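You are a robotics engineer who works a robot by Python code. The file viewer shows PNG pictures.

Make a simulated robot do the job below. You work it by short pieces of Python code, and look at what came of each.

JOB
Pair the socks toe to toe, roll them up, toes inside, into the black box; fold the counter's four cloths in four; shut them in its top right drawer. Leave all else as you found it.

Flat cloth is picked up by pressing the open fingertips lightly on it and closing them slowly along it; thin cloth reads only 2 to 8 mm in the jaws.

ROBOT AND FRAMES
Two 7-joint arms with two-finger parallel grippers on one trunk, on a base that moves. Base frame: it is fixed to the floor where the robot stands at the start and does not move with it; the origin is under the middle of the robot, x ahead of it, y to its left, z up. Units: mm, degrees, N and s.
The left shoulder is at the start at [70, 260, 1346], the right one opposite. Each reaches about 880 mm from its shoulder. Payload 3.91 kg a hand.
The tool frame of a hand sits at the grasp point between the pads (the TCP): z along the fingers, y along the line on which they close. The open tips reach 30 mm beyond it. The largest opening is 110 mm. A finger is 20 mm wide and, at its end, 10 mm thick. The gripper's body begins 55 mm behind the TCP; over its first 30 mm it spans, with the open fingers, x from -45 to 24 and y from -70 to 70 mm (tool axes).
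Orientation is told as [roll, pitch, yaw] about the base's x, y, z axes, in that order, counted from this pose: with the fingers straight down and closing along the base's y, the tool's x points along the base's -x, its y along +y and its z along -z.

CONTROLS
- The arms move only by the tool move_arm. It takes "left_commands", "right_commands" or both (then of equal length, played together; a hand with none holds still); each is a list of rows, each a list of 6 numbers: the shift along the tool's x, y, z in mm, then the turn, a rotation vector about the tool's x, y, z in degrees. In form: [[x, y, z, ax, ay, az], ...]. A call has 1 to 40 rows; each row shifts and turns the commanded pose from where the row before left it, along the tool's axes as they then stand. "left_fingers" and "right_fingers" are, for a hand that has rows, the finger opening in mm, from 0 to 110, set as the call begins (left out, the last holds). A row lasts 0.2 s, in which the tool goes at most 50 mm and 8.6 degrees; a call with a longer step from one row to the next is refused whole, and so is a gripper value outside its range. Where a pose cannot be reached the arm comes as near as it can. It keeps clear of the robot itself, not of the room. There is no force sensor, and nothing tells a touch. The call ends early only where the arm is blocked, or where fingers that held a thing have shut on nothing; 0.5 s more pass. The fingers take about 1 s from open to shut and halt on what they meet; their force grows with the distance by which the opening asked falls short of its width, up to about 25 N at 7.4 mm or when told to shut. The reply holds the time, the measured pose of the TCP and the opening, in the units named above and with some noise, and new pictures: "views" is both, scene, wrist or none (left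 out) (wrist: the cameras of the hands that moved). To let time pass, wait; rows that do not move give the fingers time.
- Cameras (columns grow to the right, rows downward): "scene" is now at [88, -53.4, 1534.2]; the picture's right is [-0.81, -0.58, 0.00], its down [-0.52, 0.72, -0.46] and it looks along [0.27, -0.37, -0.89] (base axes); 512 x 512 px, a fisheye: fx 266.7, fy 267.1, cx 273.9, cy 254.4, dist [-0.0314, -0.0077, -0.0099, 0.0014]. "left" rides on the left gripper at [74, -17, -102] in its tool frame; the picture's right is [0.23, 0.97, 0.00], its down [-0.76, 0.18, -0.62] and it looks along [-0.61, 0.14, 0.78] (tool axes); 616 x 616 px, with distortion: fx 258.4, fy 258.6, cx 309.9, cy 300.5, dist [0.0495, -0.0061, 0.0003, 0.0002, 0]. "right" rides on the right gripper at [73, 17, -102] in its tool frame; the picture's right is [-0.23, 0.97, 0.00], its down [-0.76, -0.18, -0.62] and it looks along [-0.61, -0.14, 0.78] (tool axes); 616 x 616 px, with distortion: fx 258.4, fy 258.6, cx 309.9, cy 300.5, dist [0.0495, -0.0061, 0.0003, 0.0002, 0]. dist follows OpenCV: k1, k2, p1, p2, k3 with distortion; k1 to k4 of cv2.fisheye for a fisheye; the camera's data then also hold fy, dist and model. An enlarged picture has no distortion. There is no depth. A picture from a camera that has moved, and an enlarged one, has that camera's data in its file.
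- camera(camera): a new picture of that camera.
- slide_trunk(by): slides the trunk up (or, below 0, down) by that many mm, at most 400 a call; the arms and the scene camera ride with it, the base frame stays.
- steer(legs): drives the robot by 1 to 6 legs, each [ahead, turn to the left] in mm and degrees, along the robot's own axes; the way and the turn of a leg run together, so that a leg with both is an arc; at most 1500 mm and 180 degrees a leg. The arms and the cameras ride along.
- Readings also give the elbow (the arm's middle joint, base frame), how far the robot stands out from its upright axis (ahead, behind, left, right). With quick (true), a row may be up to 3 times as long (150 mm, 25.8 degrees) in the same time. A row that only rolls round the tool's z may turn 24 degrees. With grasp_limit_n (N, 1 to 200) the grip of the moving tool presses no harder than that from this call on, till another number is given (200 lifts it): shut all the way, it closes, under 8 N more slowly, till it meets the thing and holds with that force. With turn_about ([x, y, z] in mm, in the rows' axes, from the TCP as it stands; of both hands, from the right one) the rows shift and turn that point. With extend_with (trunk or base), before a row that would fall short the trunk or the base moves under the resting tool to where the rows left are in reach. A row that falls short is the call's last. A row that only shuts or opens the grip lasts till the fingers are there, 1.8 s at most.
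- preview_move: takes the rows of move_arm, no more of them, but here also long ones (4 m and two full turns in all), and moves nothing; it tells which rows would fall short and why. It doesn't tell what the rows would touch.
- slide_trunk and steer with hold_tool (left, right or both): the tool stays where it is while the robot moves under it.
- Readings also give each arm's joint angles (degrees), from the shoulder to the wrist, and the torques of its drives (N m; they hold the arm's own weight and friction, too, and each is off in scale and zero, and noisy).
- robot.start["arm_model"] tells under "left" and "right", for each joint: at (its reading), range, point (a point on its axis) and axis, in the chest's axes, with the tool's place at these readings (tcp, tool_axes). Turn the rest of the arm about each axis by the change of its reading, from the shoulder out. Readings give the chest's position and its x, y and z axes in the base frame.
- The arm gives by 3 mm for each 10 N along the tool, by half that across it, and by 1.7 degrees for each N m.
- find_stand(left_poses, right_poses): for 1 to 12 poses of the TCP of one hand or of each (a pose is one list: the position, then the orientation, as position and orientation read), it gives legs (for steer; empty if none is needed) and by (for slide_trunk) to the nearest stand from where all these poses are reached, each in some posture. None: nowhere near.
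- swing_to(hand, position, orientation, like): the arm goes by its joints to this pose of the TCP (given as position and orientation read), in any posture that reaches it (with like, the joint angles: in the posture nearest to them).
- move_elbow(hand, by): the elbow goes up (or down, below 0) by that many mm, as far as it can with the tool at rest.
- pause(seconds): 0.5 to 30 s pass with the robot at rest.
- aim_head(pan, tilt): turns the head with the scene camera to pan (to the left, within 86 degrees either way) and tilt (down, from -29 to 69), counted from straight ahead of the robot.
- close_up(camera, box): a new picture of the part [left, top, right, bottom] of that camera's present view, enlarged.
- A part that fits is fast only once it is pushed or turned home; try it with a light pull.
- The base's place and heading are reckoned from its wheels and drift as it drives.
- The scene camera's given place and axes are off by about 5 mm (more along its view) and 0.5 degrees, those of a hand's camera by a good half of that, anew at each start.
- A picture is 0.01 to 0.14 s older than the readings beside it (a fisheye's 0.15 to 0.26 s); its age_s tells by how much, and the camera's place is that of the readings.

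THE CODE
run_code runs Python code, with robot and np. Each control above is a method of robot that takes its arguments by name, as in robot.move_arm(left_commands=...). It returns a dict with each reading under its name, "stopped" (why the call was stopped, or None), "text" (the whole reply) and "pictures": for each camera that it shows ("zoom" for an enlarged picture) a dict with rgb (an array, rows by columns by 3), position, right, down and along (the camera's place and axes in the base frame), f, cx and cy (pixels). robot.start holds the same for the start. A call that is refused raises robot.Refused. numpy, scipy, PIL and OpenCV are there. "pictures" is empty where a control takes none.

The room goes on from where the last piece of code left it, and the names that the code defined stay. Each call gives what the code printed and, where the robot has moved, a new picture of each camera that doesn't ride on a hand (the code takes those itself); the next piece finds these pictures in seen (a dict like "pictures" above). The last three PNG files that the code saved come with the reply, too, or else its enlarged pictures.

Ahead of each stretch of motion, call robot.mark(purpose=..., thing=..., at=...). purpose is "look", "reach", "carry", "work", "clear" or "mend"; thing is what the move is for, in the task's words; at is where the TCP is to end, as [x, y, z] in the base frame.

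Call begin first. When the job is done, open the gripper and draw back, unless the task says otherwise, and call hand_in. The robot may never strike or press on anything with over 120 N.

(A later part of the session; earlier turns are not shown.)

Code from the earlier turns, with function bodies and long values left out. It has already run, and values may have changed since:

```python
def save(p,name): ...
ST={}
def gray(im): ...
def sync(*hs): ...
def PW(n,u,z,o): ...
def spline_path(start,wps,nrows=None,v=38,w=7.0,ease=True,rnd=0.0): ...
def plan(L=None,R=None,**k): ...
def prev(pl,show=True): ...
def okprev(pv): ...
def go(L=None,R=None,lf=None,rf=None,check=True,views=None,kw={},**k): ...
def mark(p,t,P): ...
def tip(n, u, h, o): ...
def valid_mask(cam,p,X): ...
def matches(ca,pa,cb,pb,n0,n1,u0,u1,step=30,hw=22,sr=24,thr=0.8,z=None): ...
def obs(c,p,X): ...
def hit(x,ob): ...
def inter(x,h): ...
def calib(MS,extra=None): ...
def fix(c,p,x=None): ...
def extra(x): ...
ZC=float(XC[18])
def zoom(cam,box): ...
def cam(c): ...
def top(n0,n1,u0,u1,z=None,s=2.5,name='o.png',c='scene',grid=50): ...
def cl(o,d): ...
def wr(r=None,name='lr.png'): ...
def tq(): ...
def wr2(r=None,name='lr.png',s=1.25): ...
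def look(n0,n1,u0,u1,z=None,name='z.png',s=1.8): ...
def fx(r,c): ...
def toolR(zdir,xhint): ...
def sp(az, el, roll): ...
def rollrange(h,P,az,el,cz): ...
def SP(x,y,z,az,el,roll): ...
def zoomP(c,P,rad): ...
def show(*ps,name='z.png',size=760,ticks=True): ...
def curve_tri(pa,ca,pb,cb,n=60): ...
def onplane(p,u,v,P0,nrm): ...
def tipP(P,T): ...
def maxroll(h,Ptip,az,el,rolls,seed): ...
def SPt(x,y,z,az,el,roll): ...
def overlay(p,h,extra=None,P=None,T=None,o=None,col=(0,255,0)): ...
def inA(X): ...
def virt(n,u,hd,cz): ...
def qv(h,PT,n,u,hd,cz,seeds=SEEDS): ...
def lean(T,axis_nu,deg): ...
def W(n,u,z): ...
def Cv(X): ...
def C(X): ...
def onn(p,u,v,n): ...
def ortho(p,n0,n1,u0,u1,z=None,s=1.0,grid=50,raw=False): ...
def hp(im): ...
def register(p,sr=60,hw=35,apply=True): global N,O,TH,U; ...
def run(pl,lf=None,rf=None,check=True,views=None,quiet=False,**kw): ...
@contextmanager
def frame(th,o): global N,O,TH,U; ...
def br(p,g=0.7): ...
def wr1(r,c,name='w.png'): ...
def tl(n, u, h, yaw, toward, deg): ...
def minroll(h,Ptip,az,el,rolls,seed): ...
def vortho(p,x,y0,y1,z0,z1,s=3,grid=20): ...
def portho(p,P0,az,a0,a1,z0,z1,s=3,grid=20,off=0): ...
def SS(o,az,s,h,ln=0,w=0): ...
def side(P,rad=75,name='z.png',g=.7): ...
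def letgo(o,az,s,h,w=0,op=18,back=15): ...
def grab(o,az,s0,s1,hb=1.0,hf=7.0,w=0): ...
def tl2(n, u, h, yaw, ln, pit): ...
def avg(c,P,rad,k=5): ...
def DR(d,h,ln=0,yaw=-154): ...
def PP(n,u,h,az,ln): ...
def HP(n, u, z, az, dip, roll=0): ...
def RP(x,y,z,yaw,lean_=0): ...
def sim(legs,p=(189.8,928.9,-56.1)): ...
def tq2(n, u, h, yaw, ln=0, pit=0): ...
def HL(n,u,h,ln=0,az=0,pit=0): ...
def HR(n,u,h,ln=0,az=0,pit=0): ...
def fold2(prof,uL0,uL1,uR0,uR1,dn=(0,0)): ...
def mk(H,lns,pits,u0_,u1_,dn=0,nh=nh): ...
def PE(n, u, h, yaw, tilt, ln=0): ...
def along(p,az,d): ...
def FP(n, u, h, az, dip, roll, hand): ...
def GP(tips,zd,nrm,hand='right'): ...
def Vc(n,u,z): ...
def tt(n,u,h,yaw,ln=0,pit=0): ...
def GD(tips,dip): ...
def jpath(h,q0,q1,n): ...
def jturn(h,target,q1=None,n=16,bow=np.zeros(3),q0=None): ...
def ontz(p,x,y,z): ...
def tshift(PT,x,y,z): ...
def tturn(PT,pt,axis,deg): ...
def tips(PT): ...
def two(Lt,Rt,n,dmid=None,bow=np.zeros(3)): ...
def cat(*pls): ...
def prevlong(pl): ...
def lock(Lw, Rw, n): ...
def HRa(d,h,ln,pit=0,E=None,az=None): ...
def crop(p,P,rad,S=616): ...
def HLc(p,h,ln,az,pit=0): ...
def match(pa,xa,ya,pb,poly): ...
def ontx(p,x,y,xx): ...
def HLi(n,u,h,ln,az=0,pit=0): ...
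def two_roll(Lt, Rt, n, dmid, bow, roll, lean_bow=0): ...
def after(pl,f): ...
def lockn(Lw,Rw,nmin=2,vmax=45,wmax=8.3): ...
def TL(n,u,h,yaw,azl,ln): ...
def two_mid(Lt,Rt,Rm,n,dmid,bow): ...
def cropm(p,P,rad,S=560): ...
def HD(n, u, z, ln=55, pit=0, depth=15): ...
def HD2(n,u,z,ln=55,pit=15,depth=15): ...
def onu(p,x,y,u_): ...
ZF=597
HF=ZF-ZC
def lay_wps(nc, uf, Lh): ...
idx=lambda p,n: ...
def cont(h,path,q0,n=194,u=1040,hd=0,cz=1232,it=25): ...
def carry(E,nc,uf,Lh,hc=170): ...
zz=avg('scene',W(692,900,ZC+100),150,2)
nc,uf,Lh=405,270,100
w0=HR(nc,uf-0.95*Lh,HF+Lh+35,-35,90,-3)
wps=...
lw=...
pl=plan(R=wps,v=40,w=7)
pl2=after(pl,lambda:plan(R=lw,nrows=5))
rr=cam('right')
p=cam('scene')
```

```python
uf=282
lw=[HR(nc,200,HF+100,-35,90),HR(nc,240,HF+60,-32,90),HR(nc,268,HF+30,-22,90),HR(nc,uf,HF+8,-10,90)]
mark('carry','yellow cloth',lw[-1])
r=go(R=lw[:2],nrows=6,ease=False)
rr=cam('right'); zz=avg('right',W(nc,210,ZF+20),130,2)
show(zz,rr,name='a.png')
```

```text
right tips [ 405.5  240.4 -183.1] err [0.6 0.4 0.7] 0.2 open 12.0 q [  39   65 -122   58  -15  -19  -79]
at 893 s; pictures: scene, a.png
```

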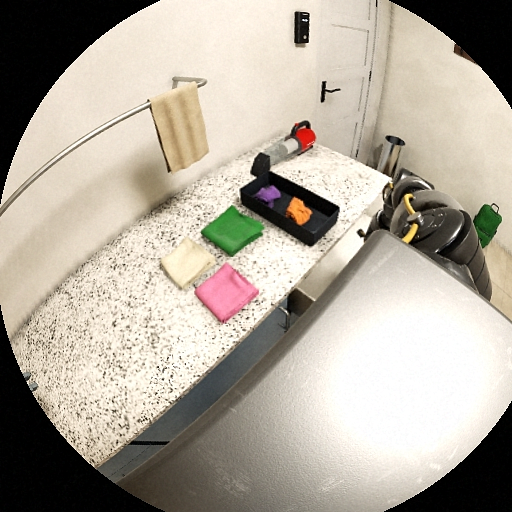

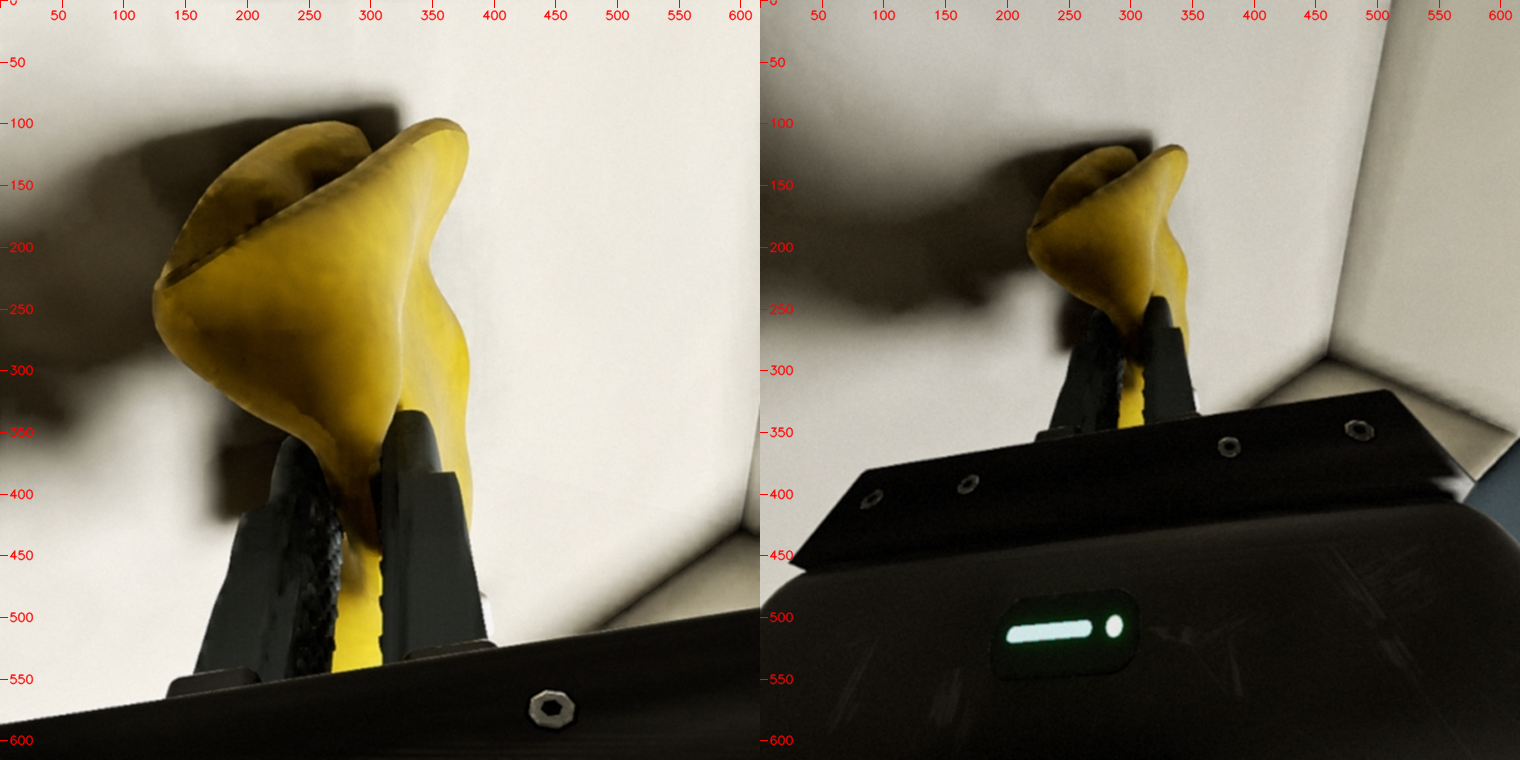

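```python
r=go(R=[HR(nc,270,HF+32,-24,90),HR(nc,286,HF+11,-12,90)],nrows=6)
rr=cam('right'); zz=avg('right',W(nc,245,ZF+15),120,2)
show(zz,rr,name='a.png')
```

```text
right tips [ 406.1  286.6 -231.9] err [1.1 0.6 0.9] 0.2 open 11.6 q [  31   60 -120   43   -8   10  -79]
at 895 s; pictures: scene, a.png
```

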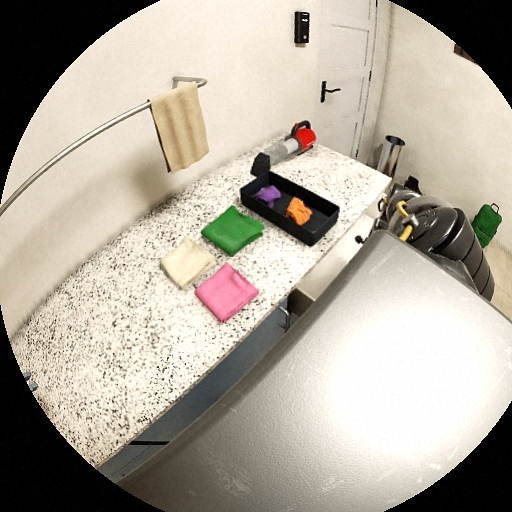

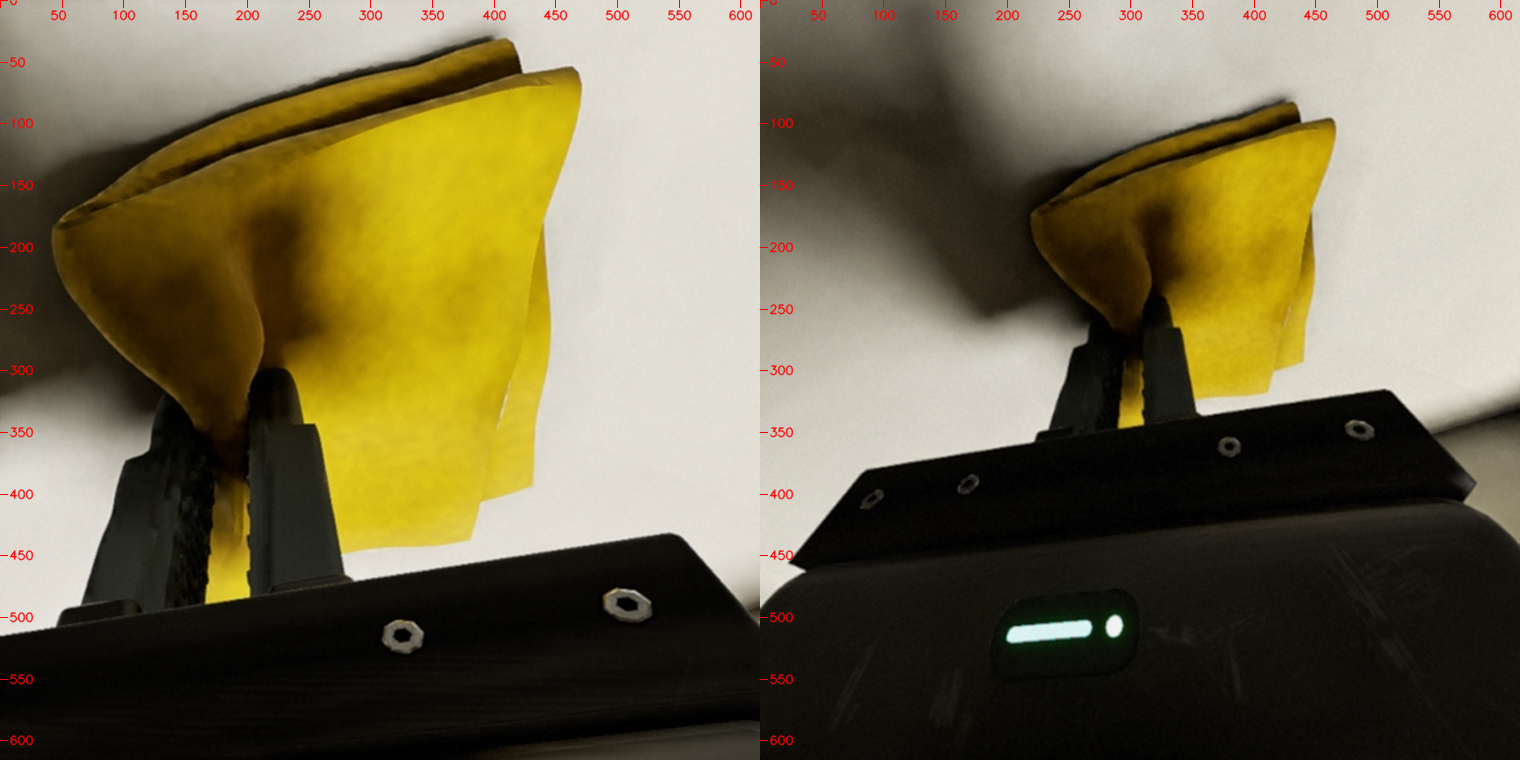

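```python
up=HR(nc,330,HF+110,-10,90,-6)
mark('clear','yellow cloth',up)
r=go(R=[HR(nc,308,HF+13,-12,90)],rf=56,nrows=3)
r=go(R=[HR(nc,314,HF+45,-12,90),up],v=30)
rr=cam('right'); zz=avg('right',W(nc,260,ZF+10),130,2)
show(zz,rr,name='a.png')
im=ortho(zz,310,500,160,360,ZF+10,4,20); save(im,'o.png')
```

```text
right tips [ 406.1  308.4 -230.2] err [1.1 0.4 0.6] 0.2 open 56.0 q [  34   62 -120   51   -9    4  -79]
  right tips [ 406.3  330.6 -131.6] err [1.3 0.6 1.1] 0.1 open 56.0 q [  44   82 -118   81  -11   -7  -87]
at 897 s; pictures: scene, a.png, o.png
```

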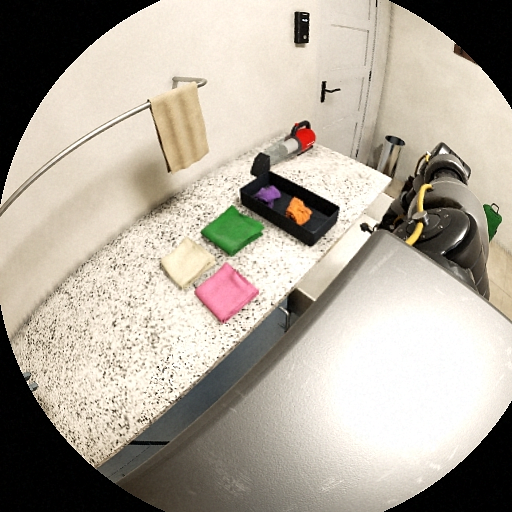

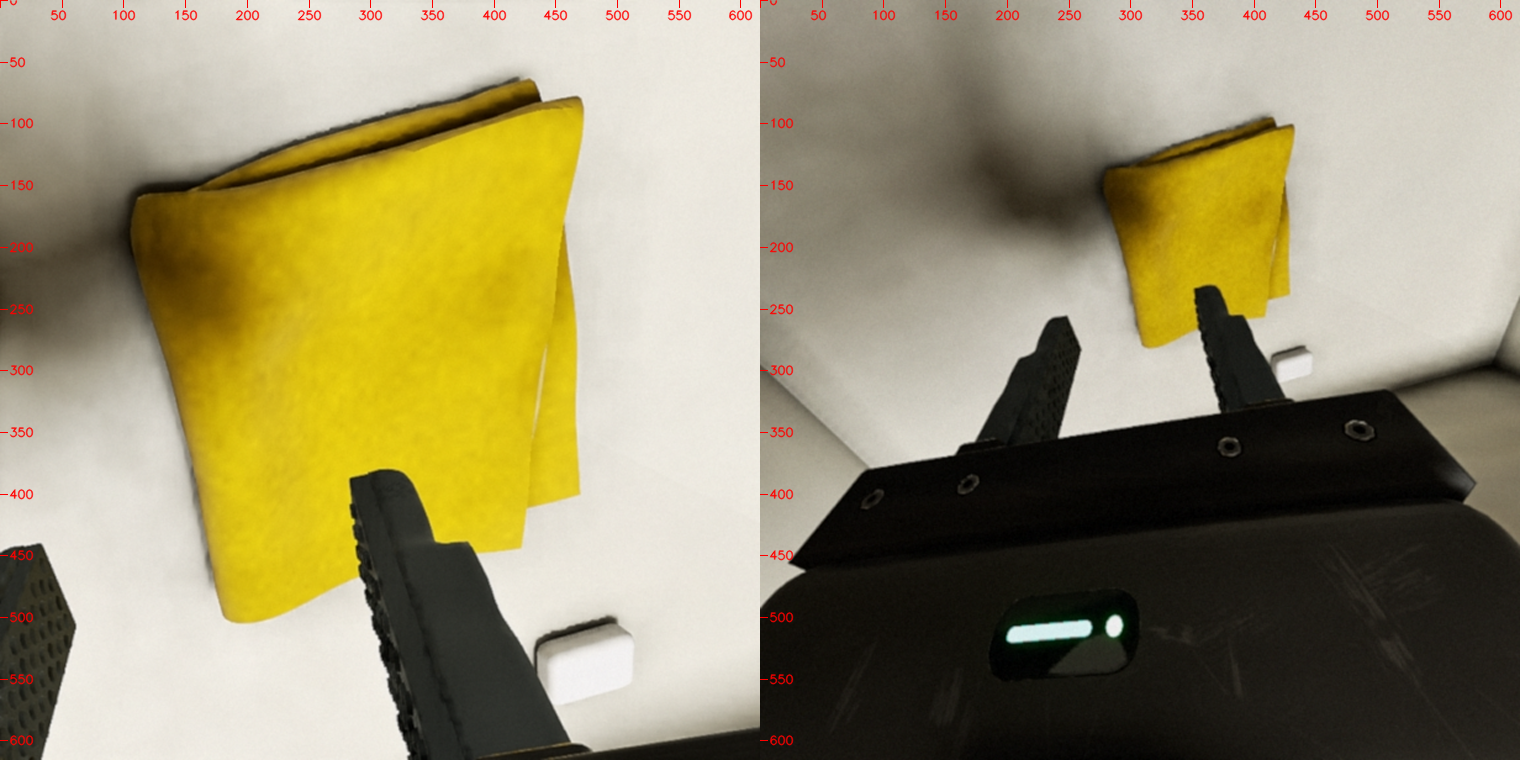

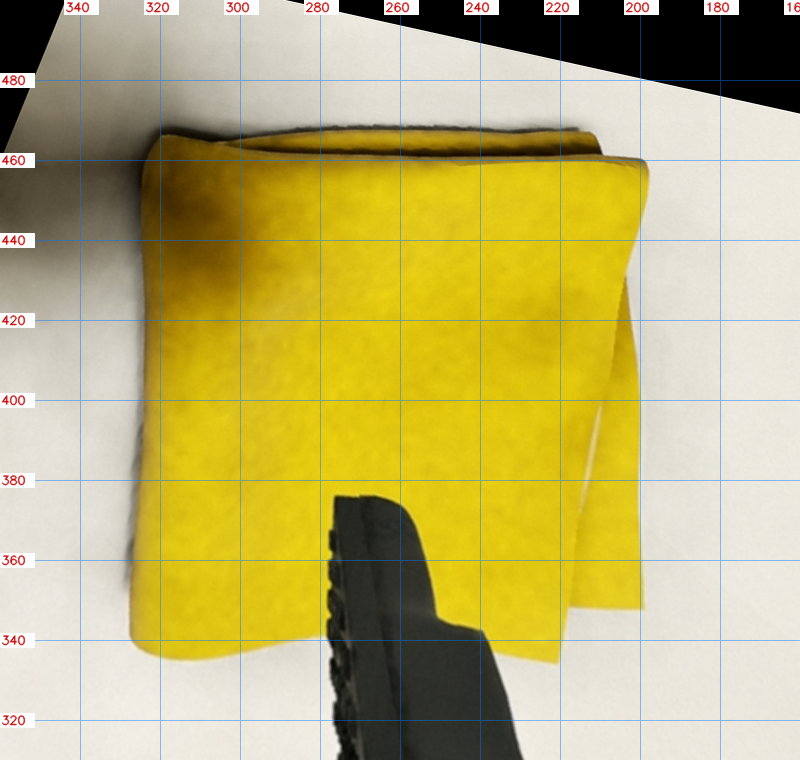

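```python
E=(647,869);AZ=88
pre=HRa(20,50,-11)
fw=[HR(418,350,20,-5,90,-10),HR(490,410,130,0,90,-10),HR(605,520,130,0,90,-20),HR(660,680,110,0,90,-20),pre]
pl=plan(R=fw,v=45,w=8); pv=prev(pl)
bk=[HRa(39,6,-11),HR(650,820,50,-10,90),HR(665,780,120,-5,90,-12),HR(670,700,175,0,90,-20),HR(650,590,195,0,90,-20),HR(560,450,195,0,90,-20),HR(400,340,150,-10,90,-8),HR(285,260,20,-28,90,-3),HR(272,235,HF+145,-35,90),HR(272,300,HF+60,-32,90),HR(272,345,HF+12,-12,90)]
pl1=plan(R=fw,nrows=14); pl2=after(pl1,lambda:plan(R=bk,nrows=26)); pv2=prev(cat(pl1,pl2))
```

```text
21 rows: every row is in reach
40 rows: every row is in reach
at 897 s; pictures: scene
```

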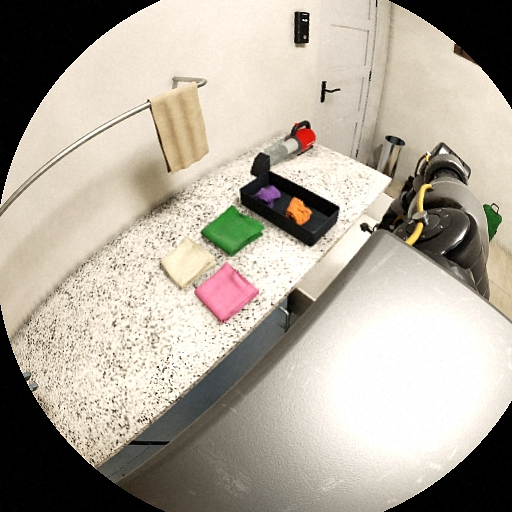

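```python
mark('reach','pink cloth',HRa(20,6,-11))
r=run(pl,rf=58)
zz=avg('right',W(647,820,ZC+8),140,2)
im=ortho(zz,560,750,700,920,ZC+10,4,20)
z2=avg('scene',W(647,820,ZC+8),160,3)
im2=ortho(z2,560,750,700,920,ZC+10,4,20)
save(np.hstack([im,im2]),'o.png')
```

```text
right tips [647.5 849.8  51.5] err [1.2 0.7 1.5] 0.3 open 59.2 q [  93   16 -120  108  -72   -5    3]
at 902 s; pictures: scene, o.png
```

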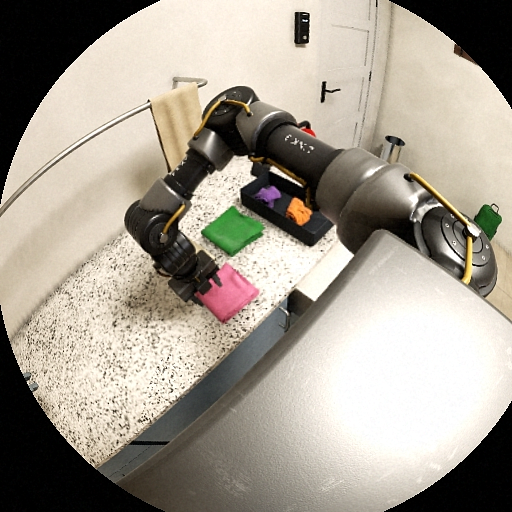

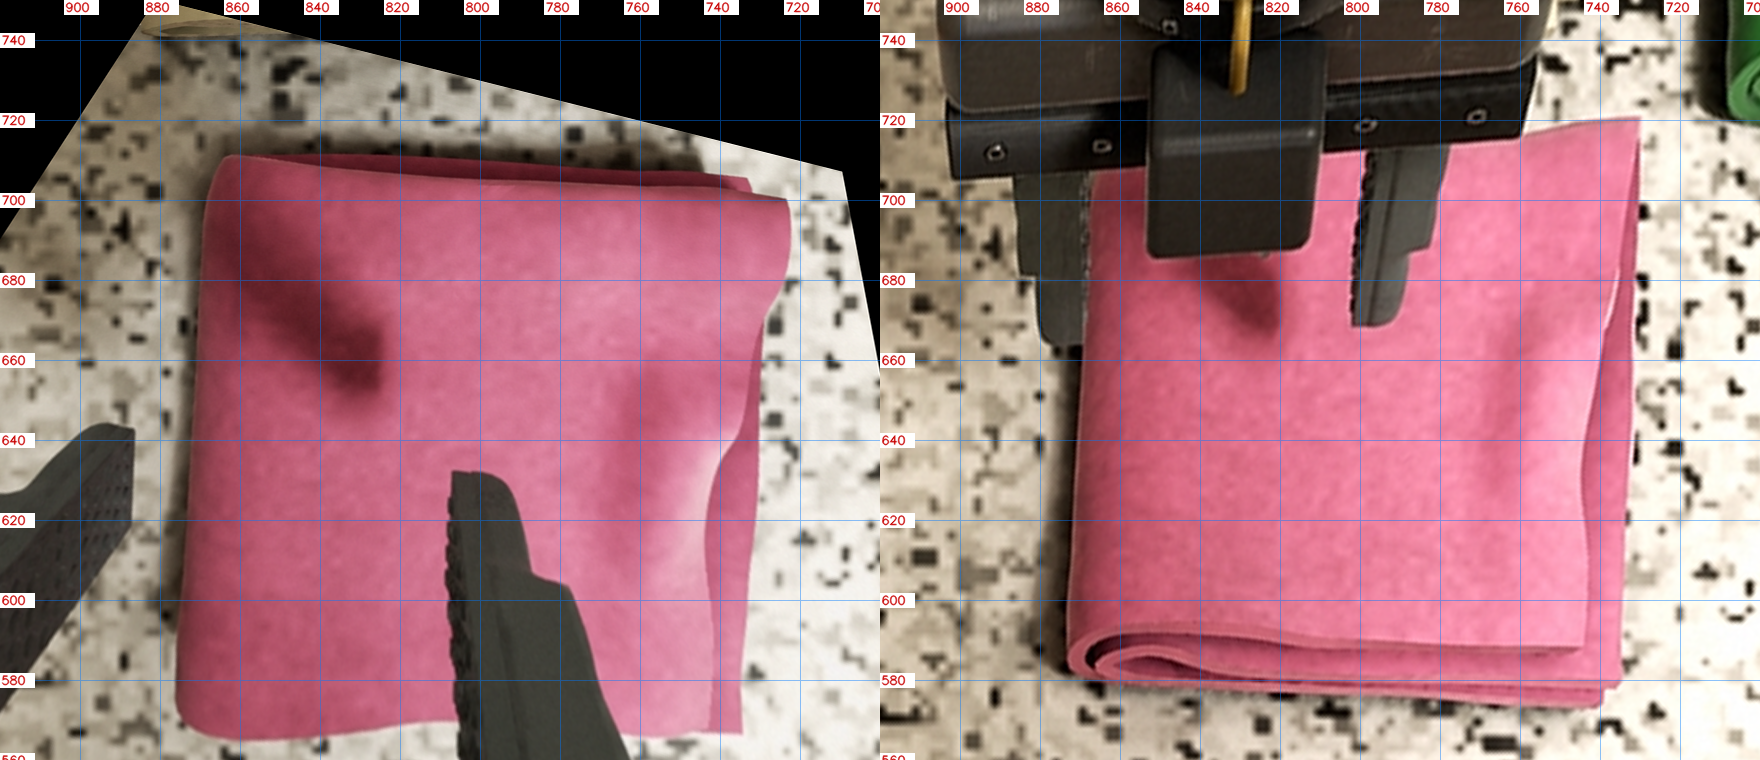

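```python
E=(644,870.5)
r=go(R=[HRa(20,22,-11),HRa(20,6.5,-11)],nrows=4)
rr=avg('right',W(644,850,ZC+8),80,2); zz=avg('scene',W(630,840,ZC+15),100,2)
show(zz,rr,name='a.png'); print(ST['right_joint torques'])
```

```text
right tips [644.8 850.5   8.6] err [ 1.4 -0.1  2.1] 0.3 open 59.2 q [  88   15 -122  104  -70   -9    0]
[19.32, -0.2, 5.28, 0.11, -0.24, -0.25, -0.02]
at 903 s; pictures: scene, a.png
```

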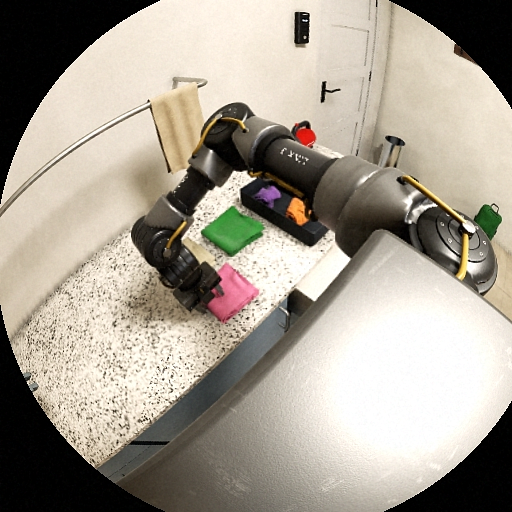

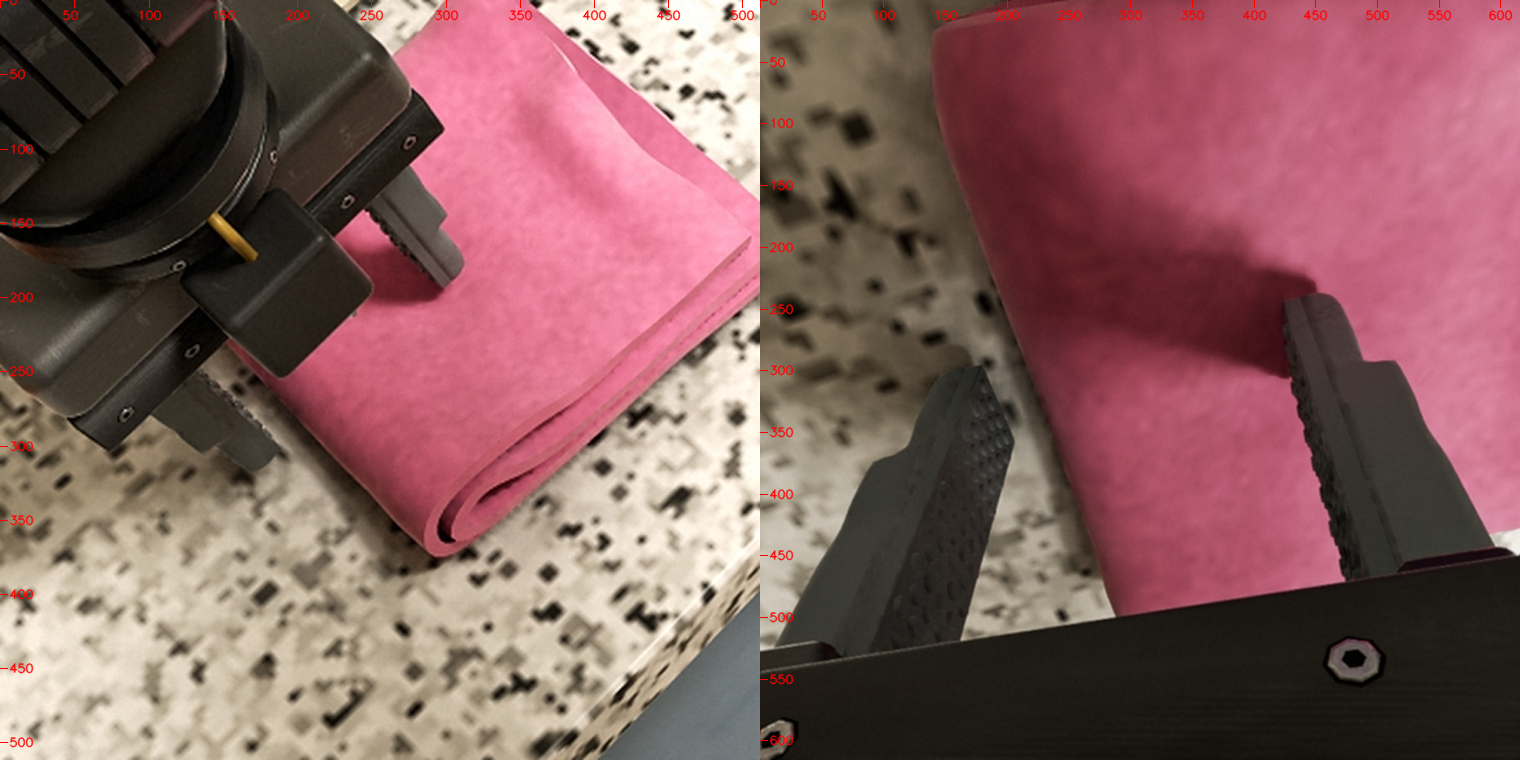

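```python
r=go(R=[HRa(20,4.3,-8)],nrows=1,ease=False); print(ST['right_joint torques'])
mark('reach','pink cloth',HRa(40,4,-8))
r=go(R=[HRa(40,4,-8)],rf=0,nrows=5,kw=dict(grasp_limit_n=20))
rr=avg('right',W(644,825,ZC+15),90,2); zz=avg('scene',W(630,820,ZC+15),100,2)
show(zz,rr,name='a.png'); print(ST['right_joint torques'])
```

```text
right tips [644.6 850.9   7.6] err [1.2 0.5 3.3] 0.4 open 59.2 q [  88   17 -121  105  -68  -10   -1]
[18.86, 0.27, 5.08, 0.79, 0.09, -0.17, -0.09]
  right tips [644.  830.7   8.8] err [1.4 0.2 4.8] 0.1 open 16.0 q [  88   20 -121  106  -68  -10   -4]
[17.05, -0.31, 4.97, 0.29, 0.59, -0.06, -0.1]
at 906 s; pictures: scene, a.png
```

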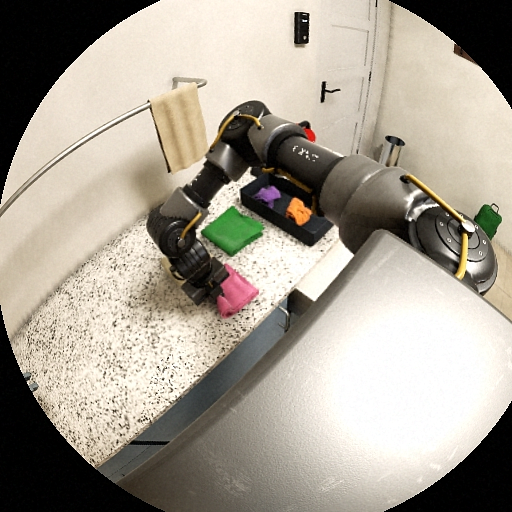

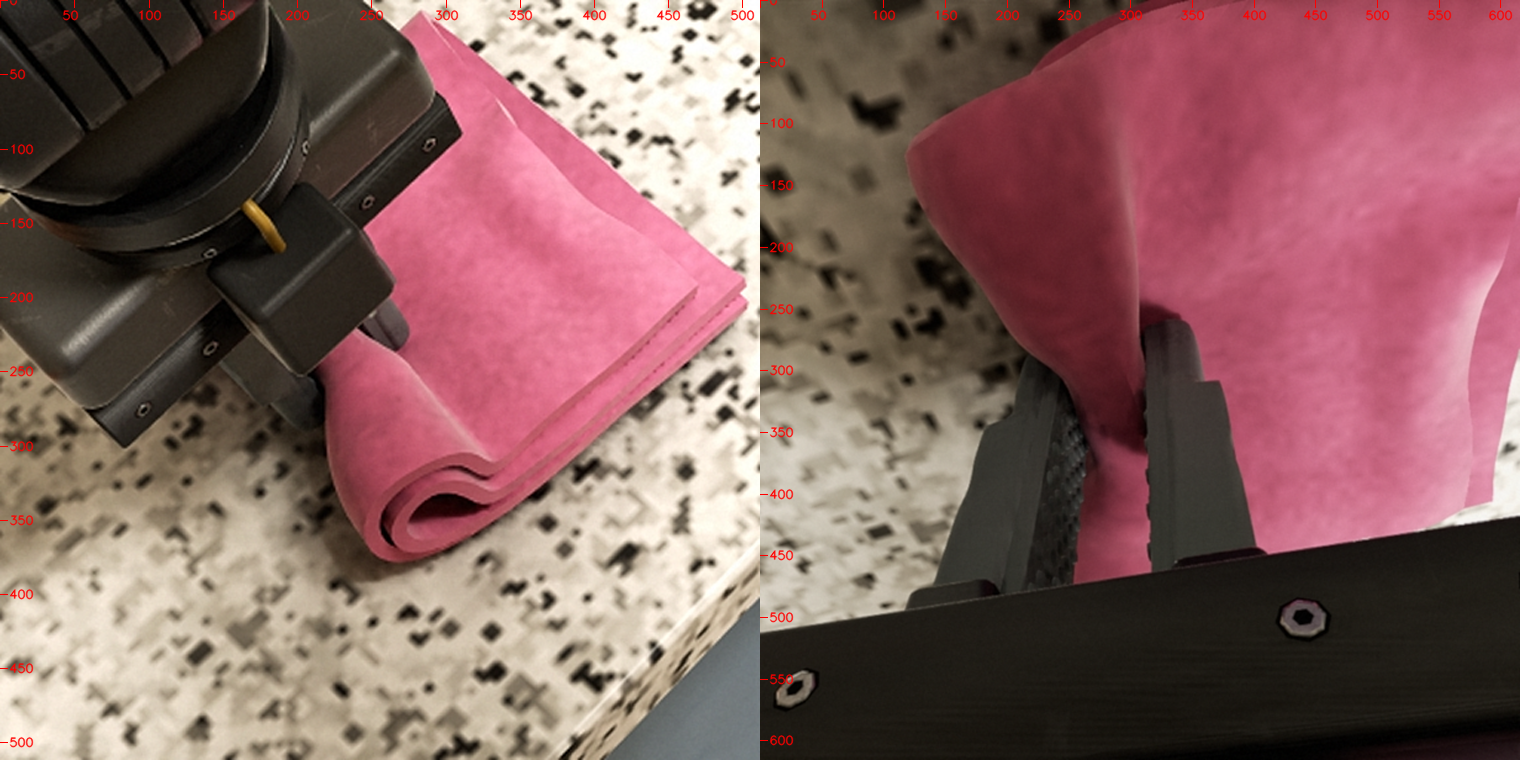

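```python
wps=[HR(644,816,45,-8,88),HR(650,785,108,-6,89,-8),HR(668,745,160,-2,90,-17)]
mark('carry','pink cloth',HR(272,345,HF+12,-12,90))
r=go(R=wps,v=28)
rr=cam('right'); zz=avg('scene',W(660,745,ZC+100),150,2)
show(zz,rr,name='a.png')
```

```text
right tips [668.8 744.7 164.2] err [ 0.8 -0.4  1.3] 0.1 open 14.4 q [ 109   43 -118  130  -70  -16   -7]
at 909 s; pictures: scene, a.png
```

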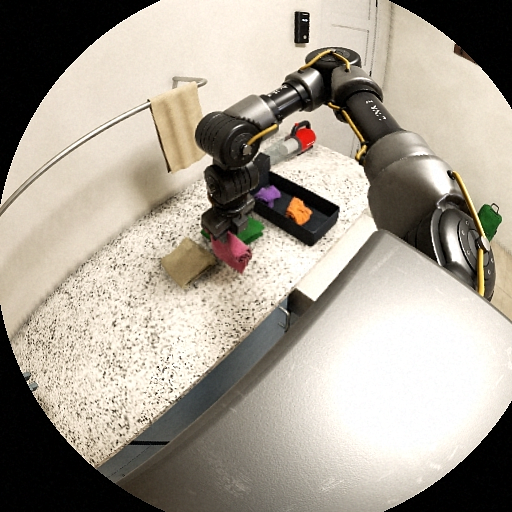

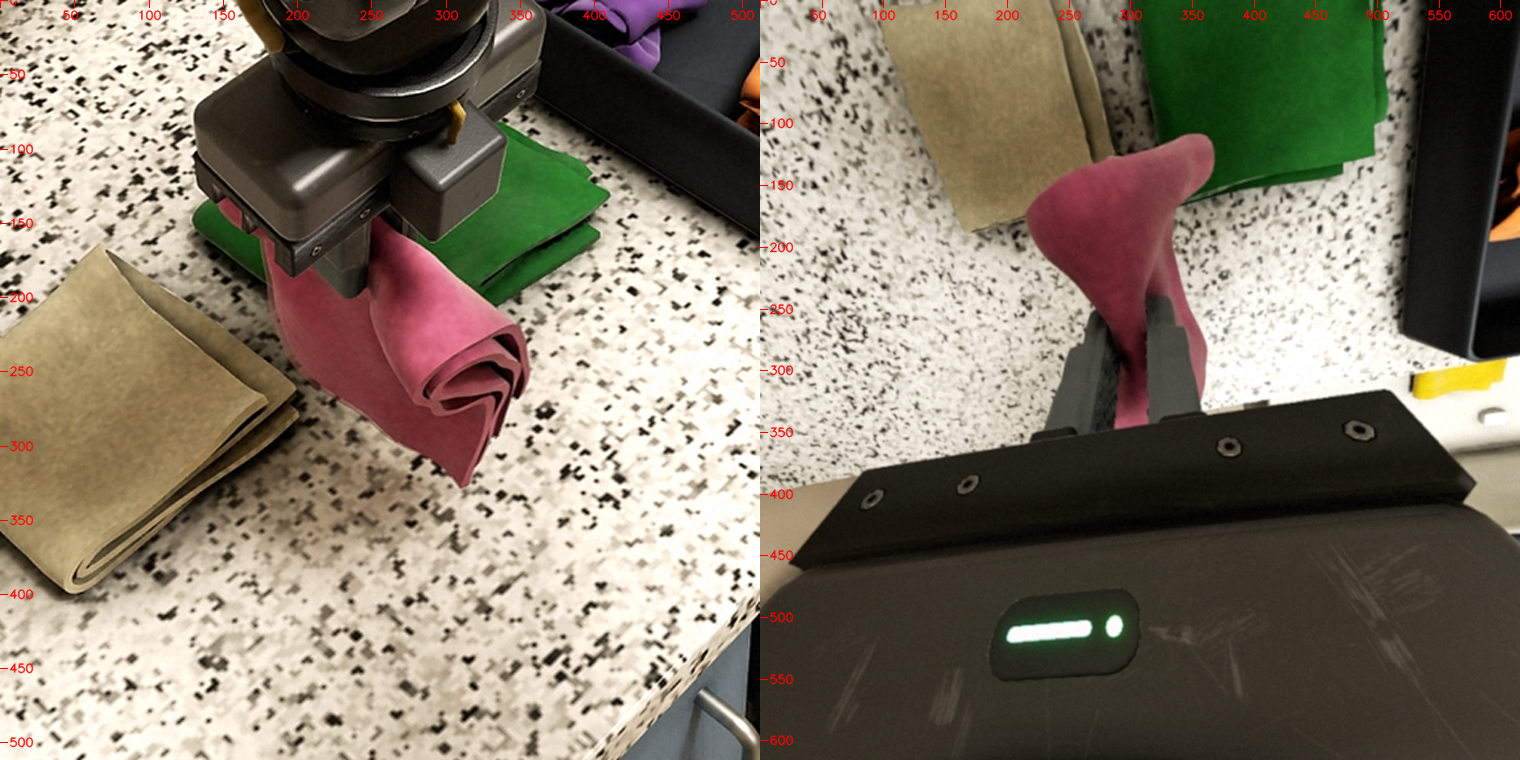

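```python
nc,uf=272,348
wps=[HR(668,670,185,0,90,-20),HR(645,580,197,0,90,-20),HR(560,450,197,0,90,-20),HR(410,345,150,-10,90,-8),HR(300,265,20,-28,90,-2),HR(278,uf-108,HF+142,-35,90)]
lw=[HR(nc+2,uf-88,HF+105,-35,90),HR(nc,uf-46,HF+63,-32,90),HR(nc,uf-17,HF+34,-24,90),HR(nc,uf,HF+12,-12,90)]
pl=plan(R=wps,v=40,w=7); pl2=after(pl,lambda:plan(R=lw,nrows=9)); pv2=prev(cat(pl,pl2))
mark('carry','pink cloth',lw[-1])
r=run(pl)
rr=cam('right'); zz=avg('right',W(nc,230,ZF+30),150,2)
show(zz,rr,name='a.png'); print(C(ST['right_elbow']))
```

```text
33 rows: every row is in reach
  right tips [ 279.2  241.1 -101.3] err [1.2 0.9 0.5] 0.4 open 13.2 q [  47   83 -140   83    0  -33  -84]
[ 291.5  408.1 1228. ]
at 916 s; pictures: scene, a.png
```

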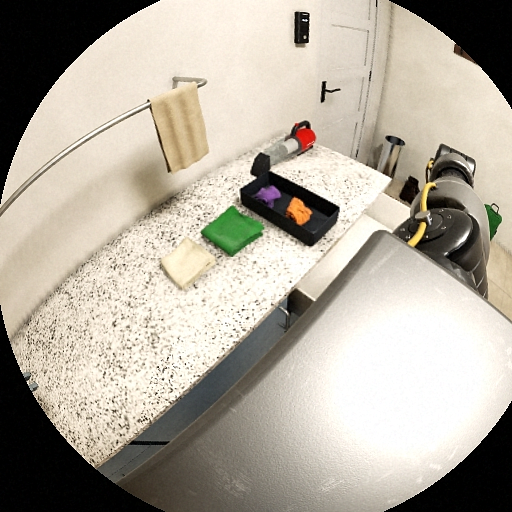

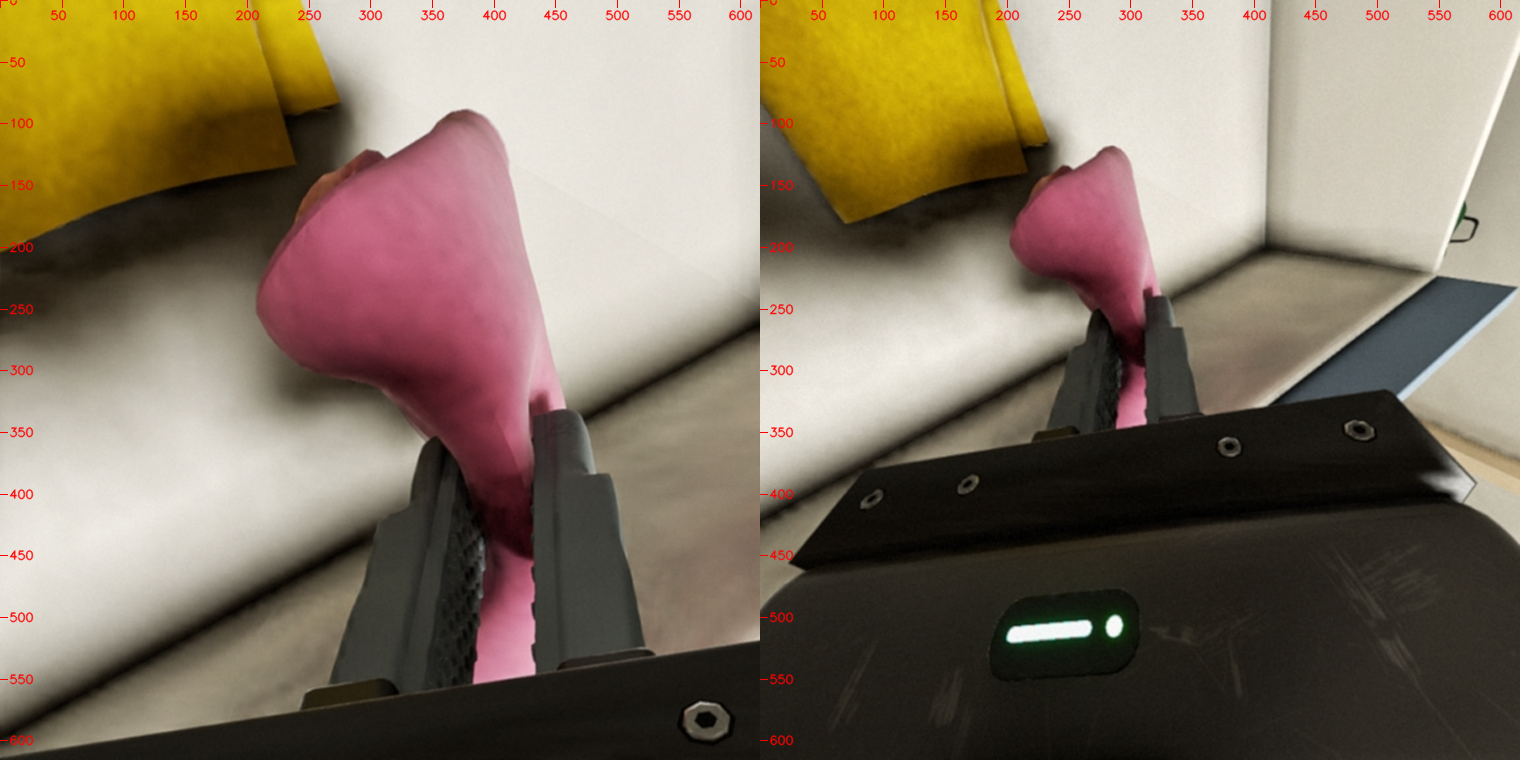

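```python
lw=[HR(nc+2,uf-90,HF+107,-35,90),HR(nc,uf-46,HF+66,-33,90),HR(nc,uf-16,HF+36,-25,90),HR(nc,uf,HF+13,-12,90)]
r=go(R=lw,nrows=11)
rr=cam('right'); zz=avg('right',W(nc,uf-45,ZF+15),130,2)
show(zz,rr,name='a.png')
```

```text
right tips [ 273.3  349.  -229.7] err [1.5 0.9 1.1] 0.3 open 13.6 q [  20   69 -120   69    5  -10  -80]
at 919 s; pictures: scene, a.png
```

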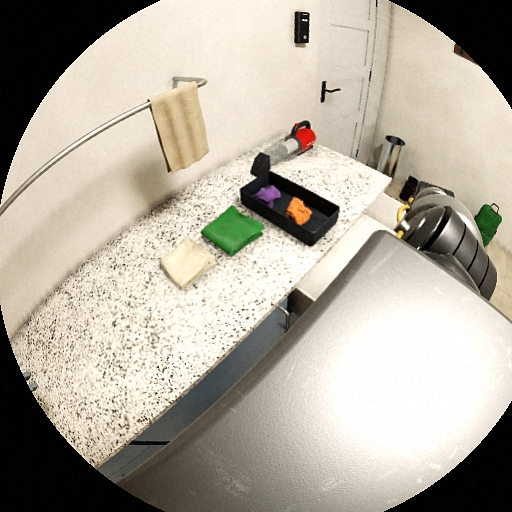

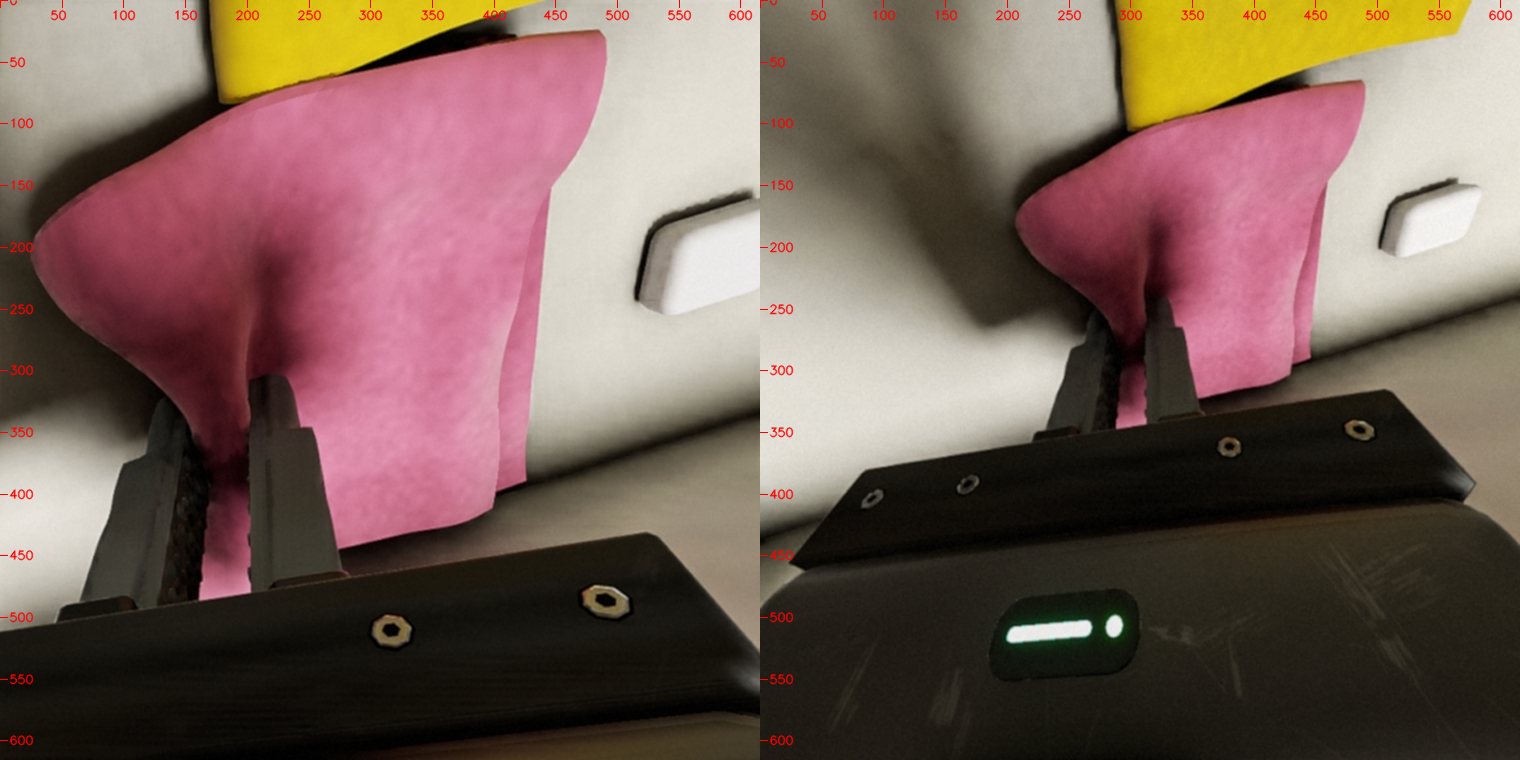

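```python
def gam(p,g=0.55):
    q=dict(p); q['rgb']=(255*(p['rgb']/255.)**g).astype(np.uint8); return q
z1=avg('right',W(335,290,ZF+8),55,6); z2=avg('right',W(335,360,ZF+8),55,6)
show(gam(z2),gam(z1),name='a.png')
```

```text
at 919 s; pictures: a.png
```

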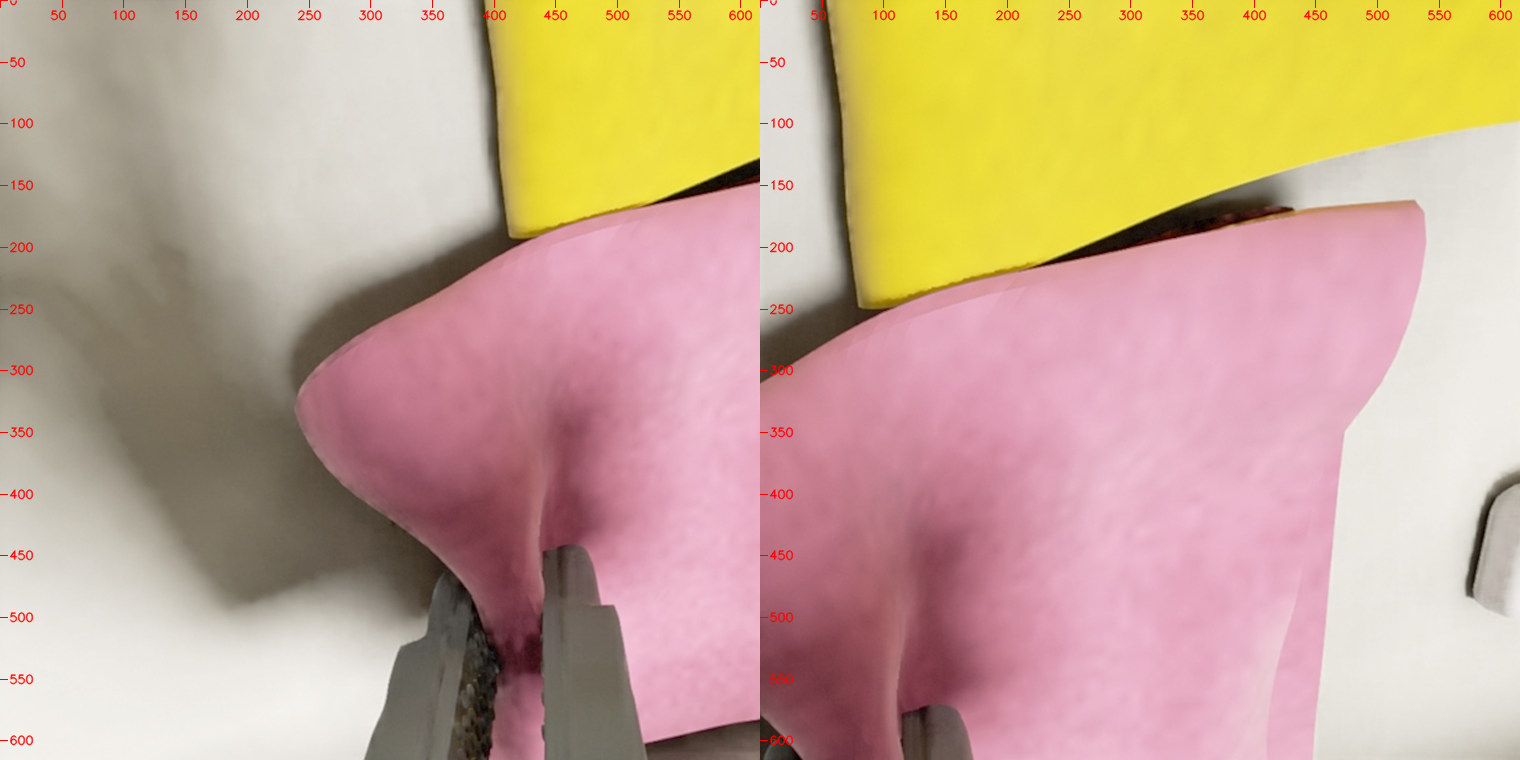

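```python
up=HR(330,420,HF+130,-8,90,-4)
mark('clear','pink cloth',up)
r=go(R=[HR(nc,uf+22,HF+14,-12,90)],rf=58,nrows=3)
r=go(R=[HR(nc+3,uf+30,HF+48,-12,90),up],v=32)
rr=cam('right'); zz=avg('right',W(290,330,ZF+10),150,3)
show(zz,rr,name='a.png')
im=ortho(rr,170,520,150,640,ZF+10,2.5,50); save(im,'o.png')
```

```text
right tips [ 273.3  370.8 -229.3] err [1.3 0.7 0.5] 0.3 open 57.6 q [  21   69 -119   73    5  -15  -80]
  right tips [ 331.4  420.8 -111.8] err [1.5 0.9 1.3] 0.2 open 57.6 q [  32   88 -112  103   -7  -23  -88]
at 921 s; pictures: scene, a.png, o.png
```

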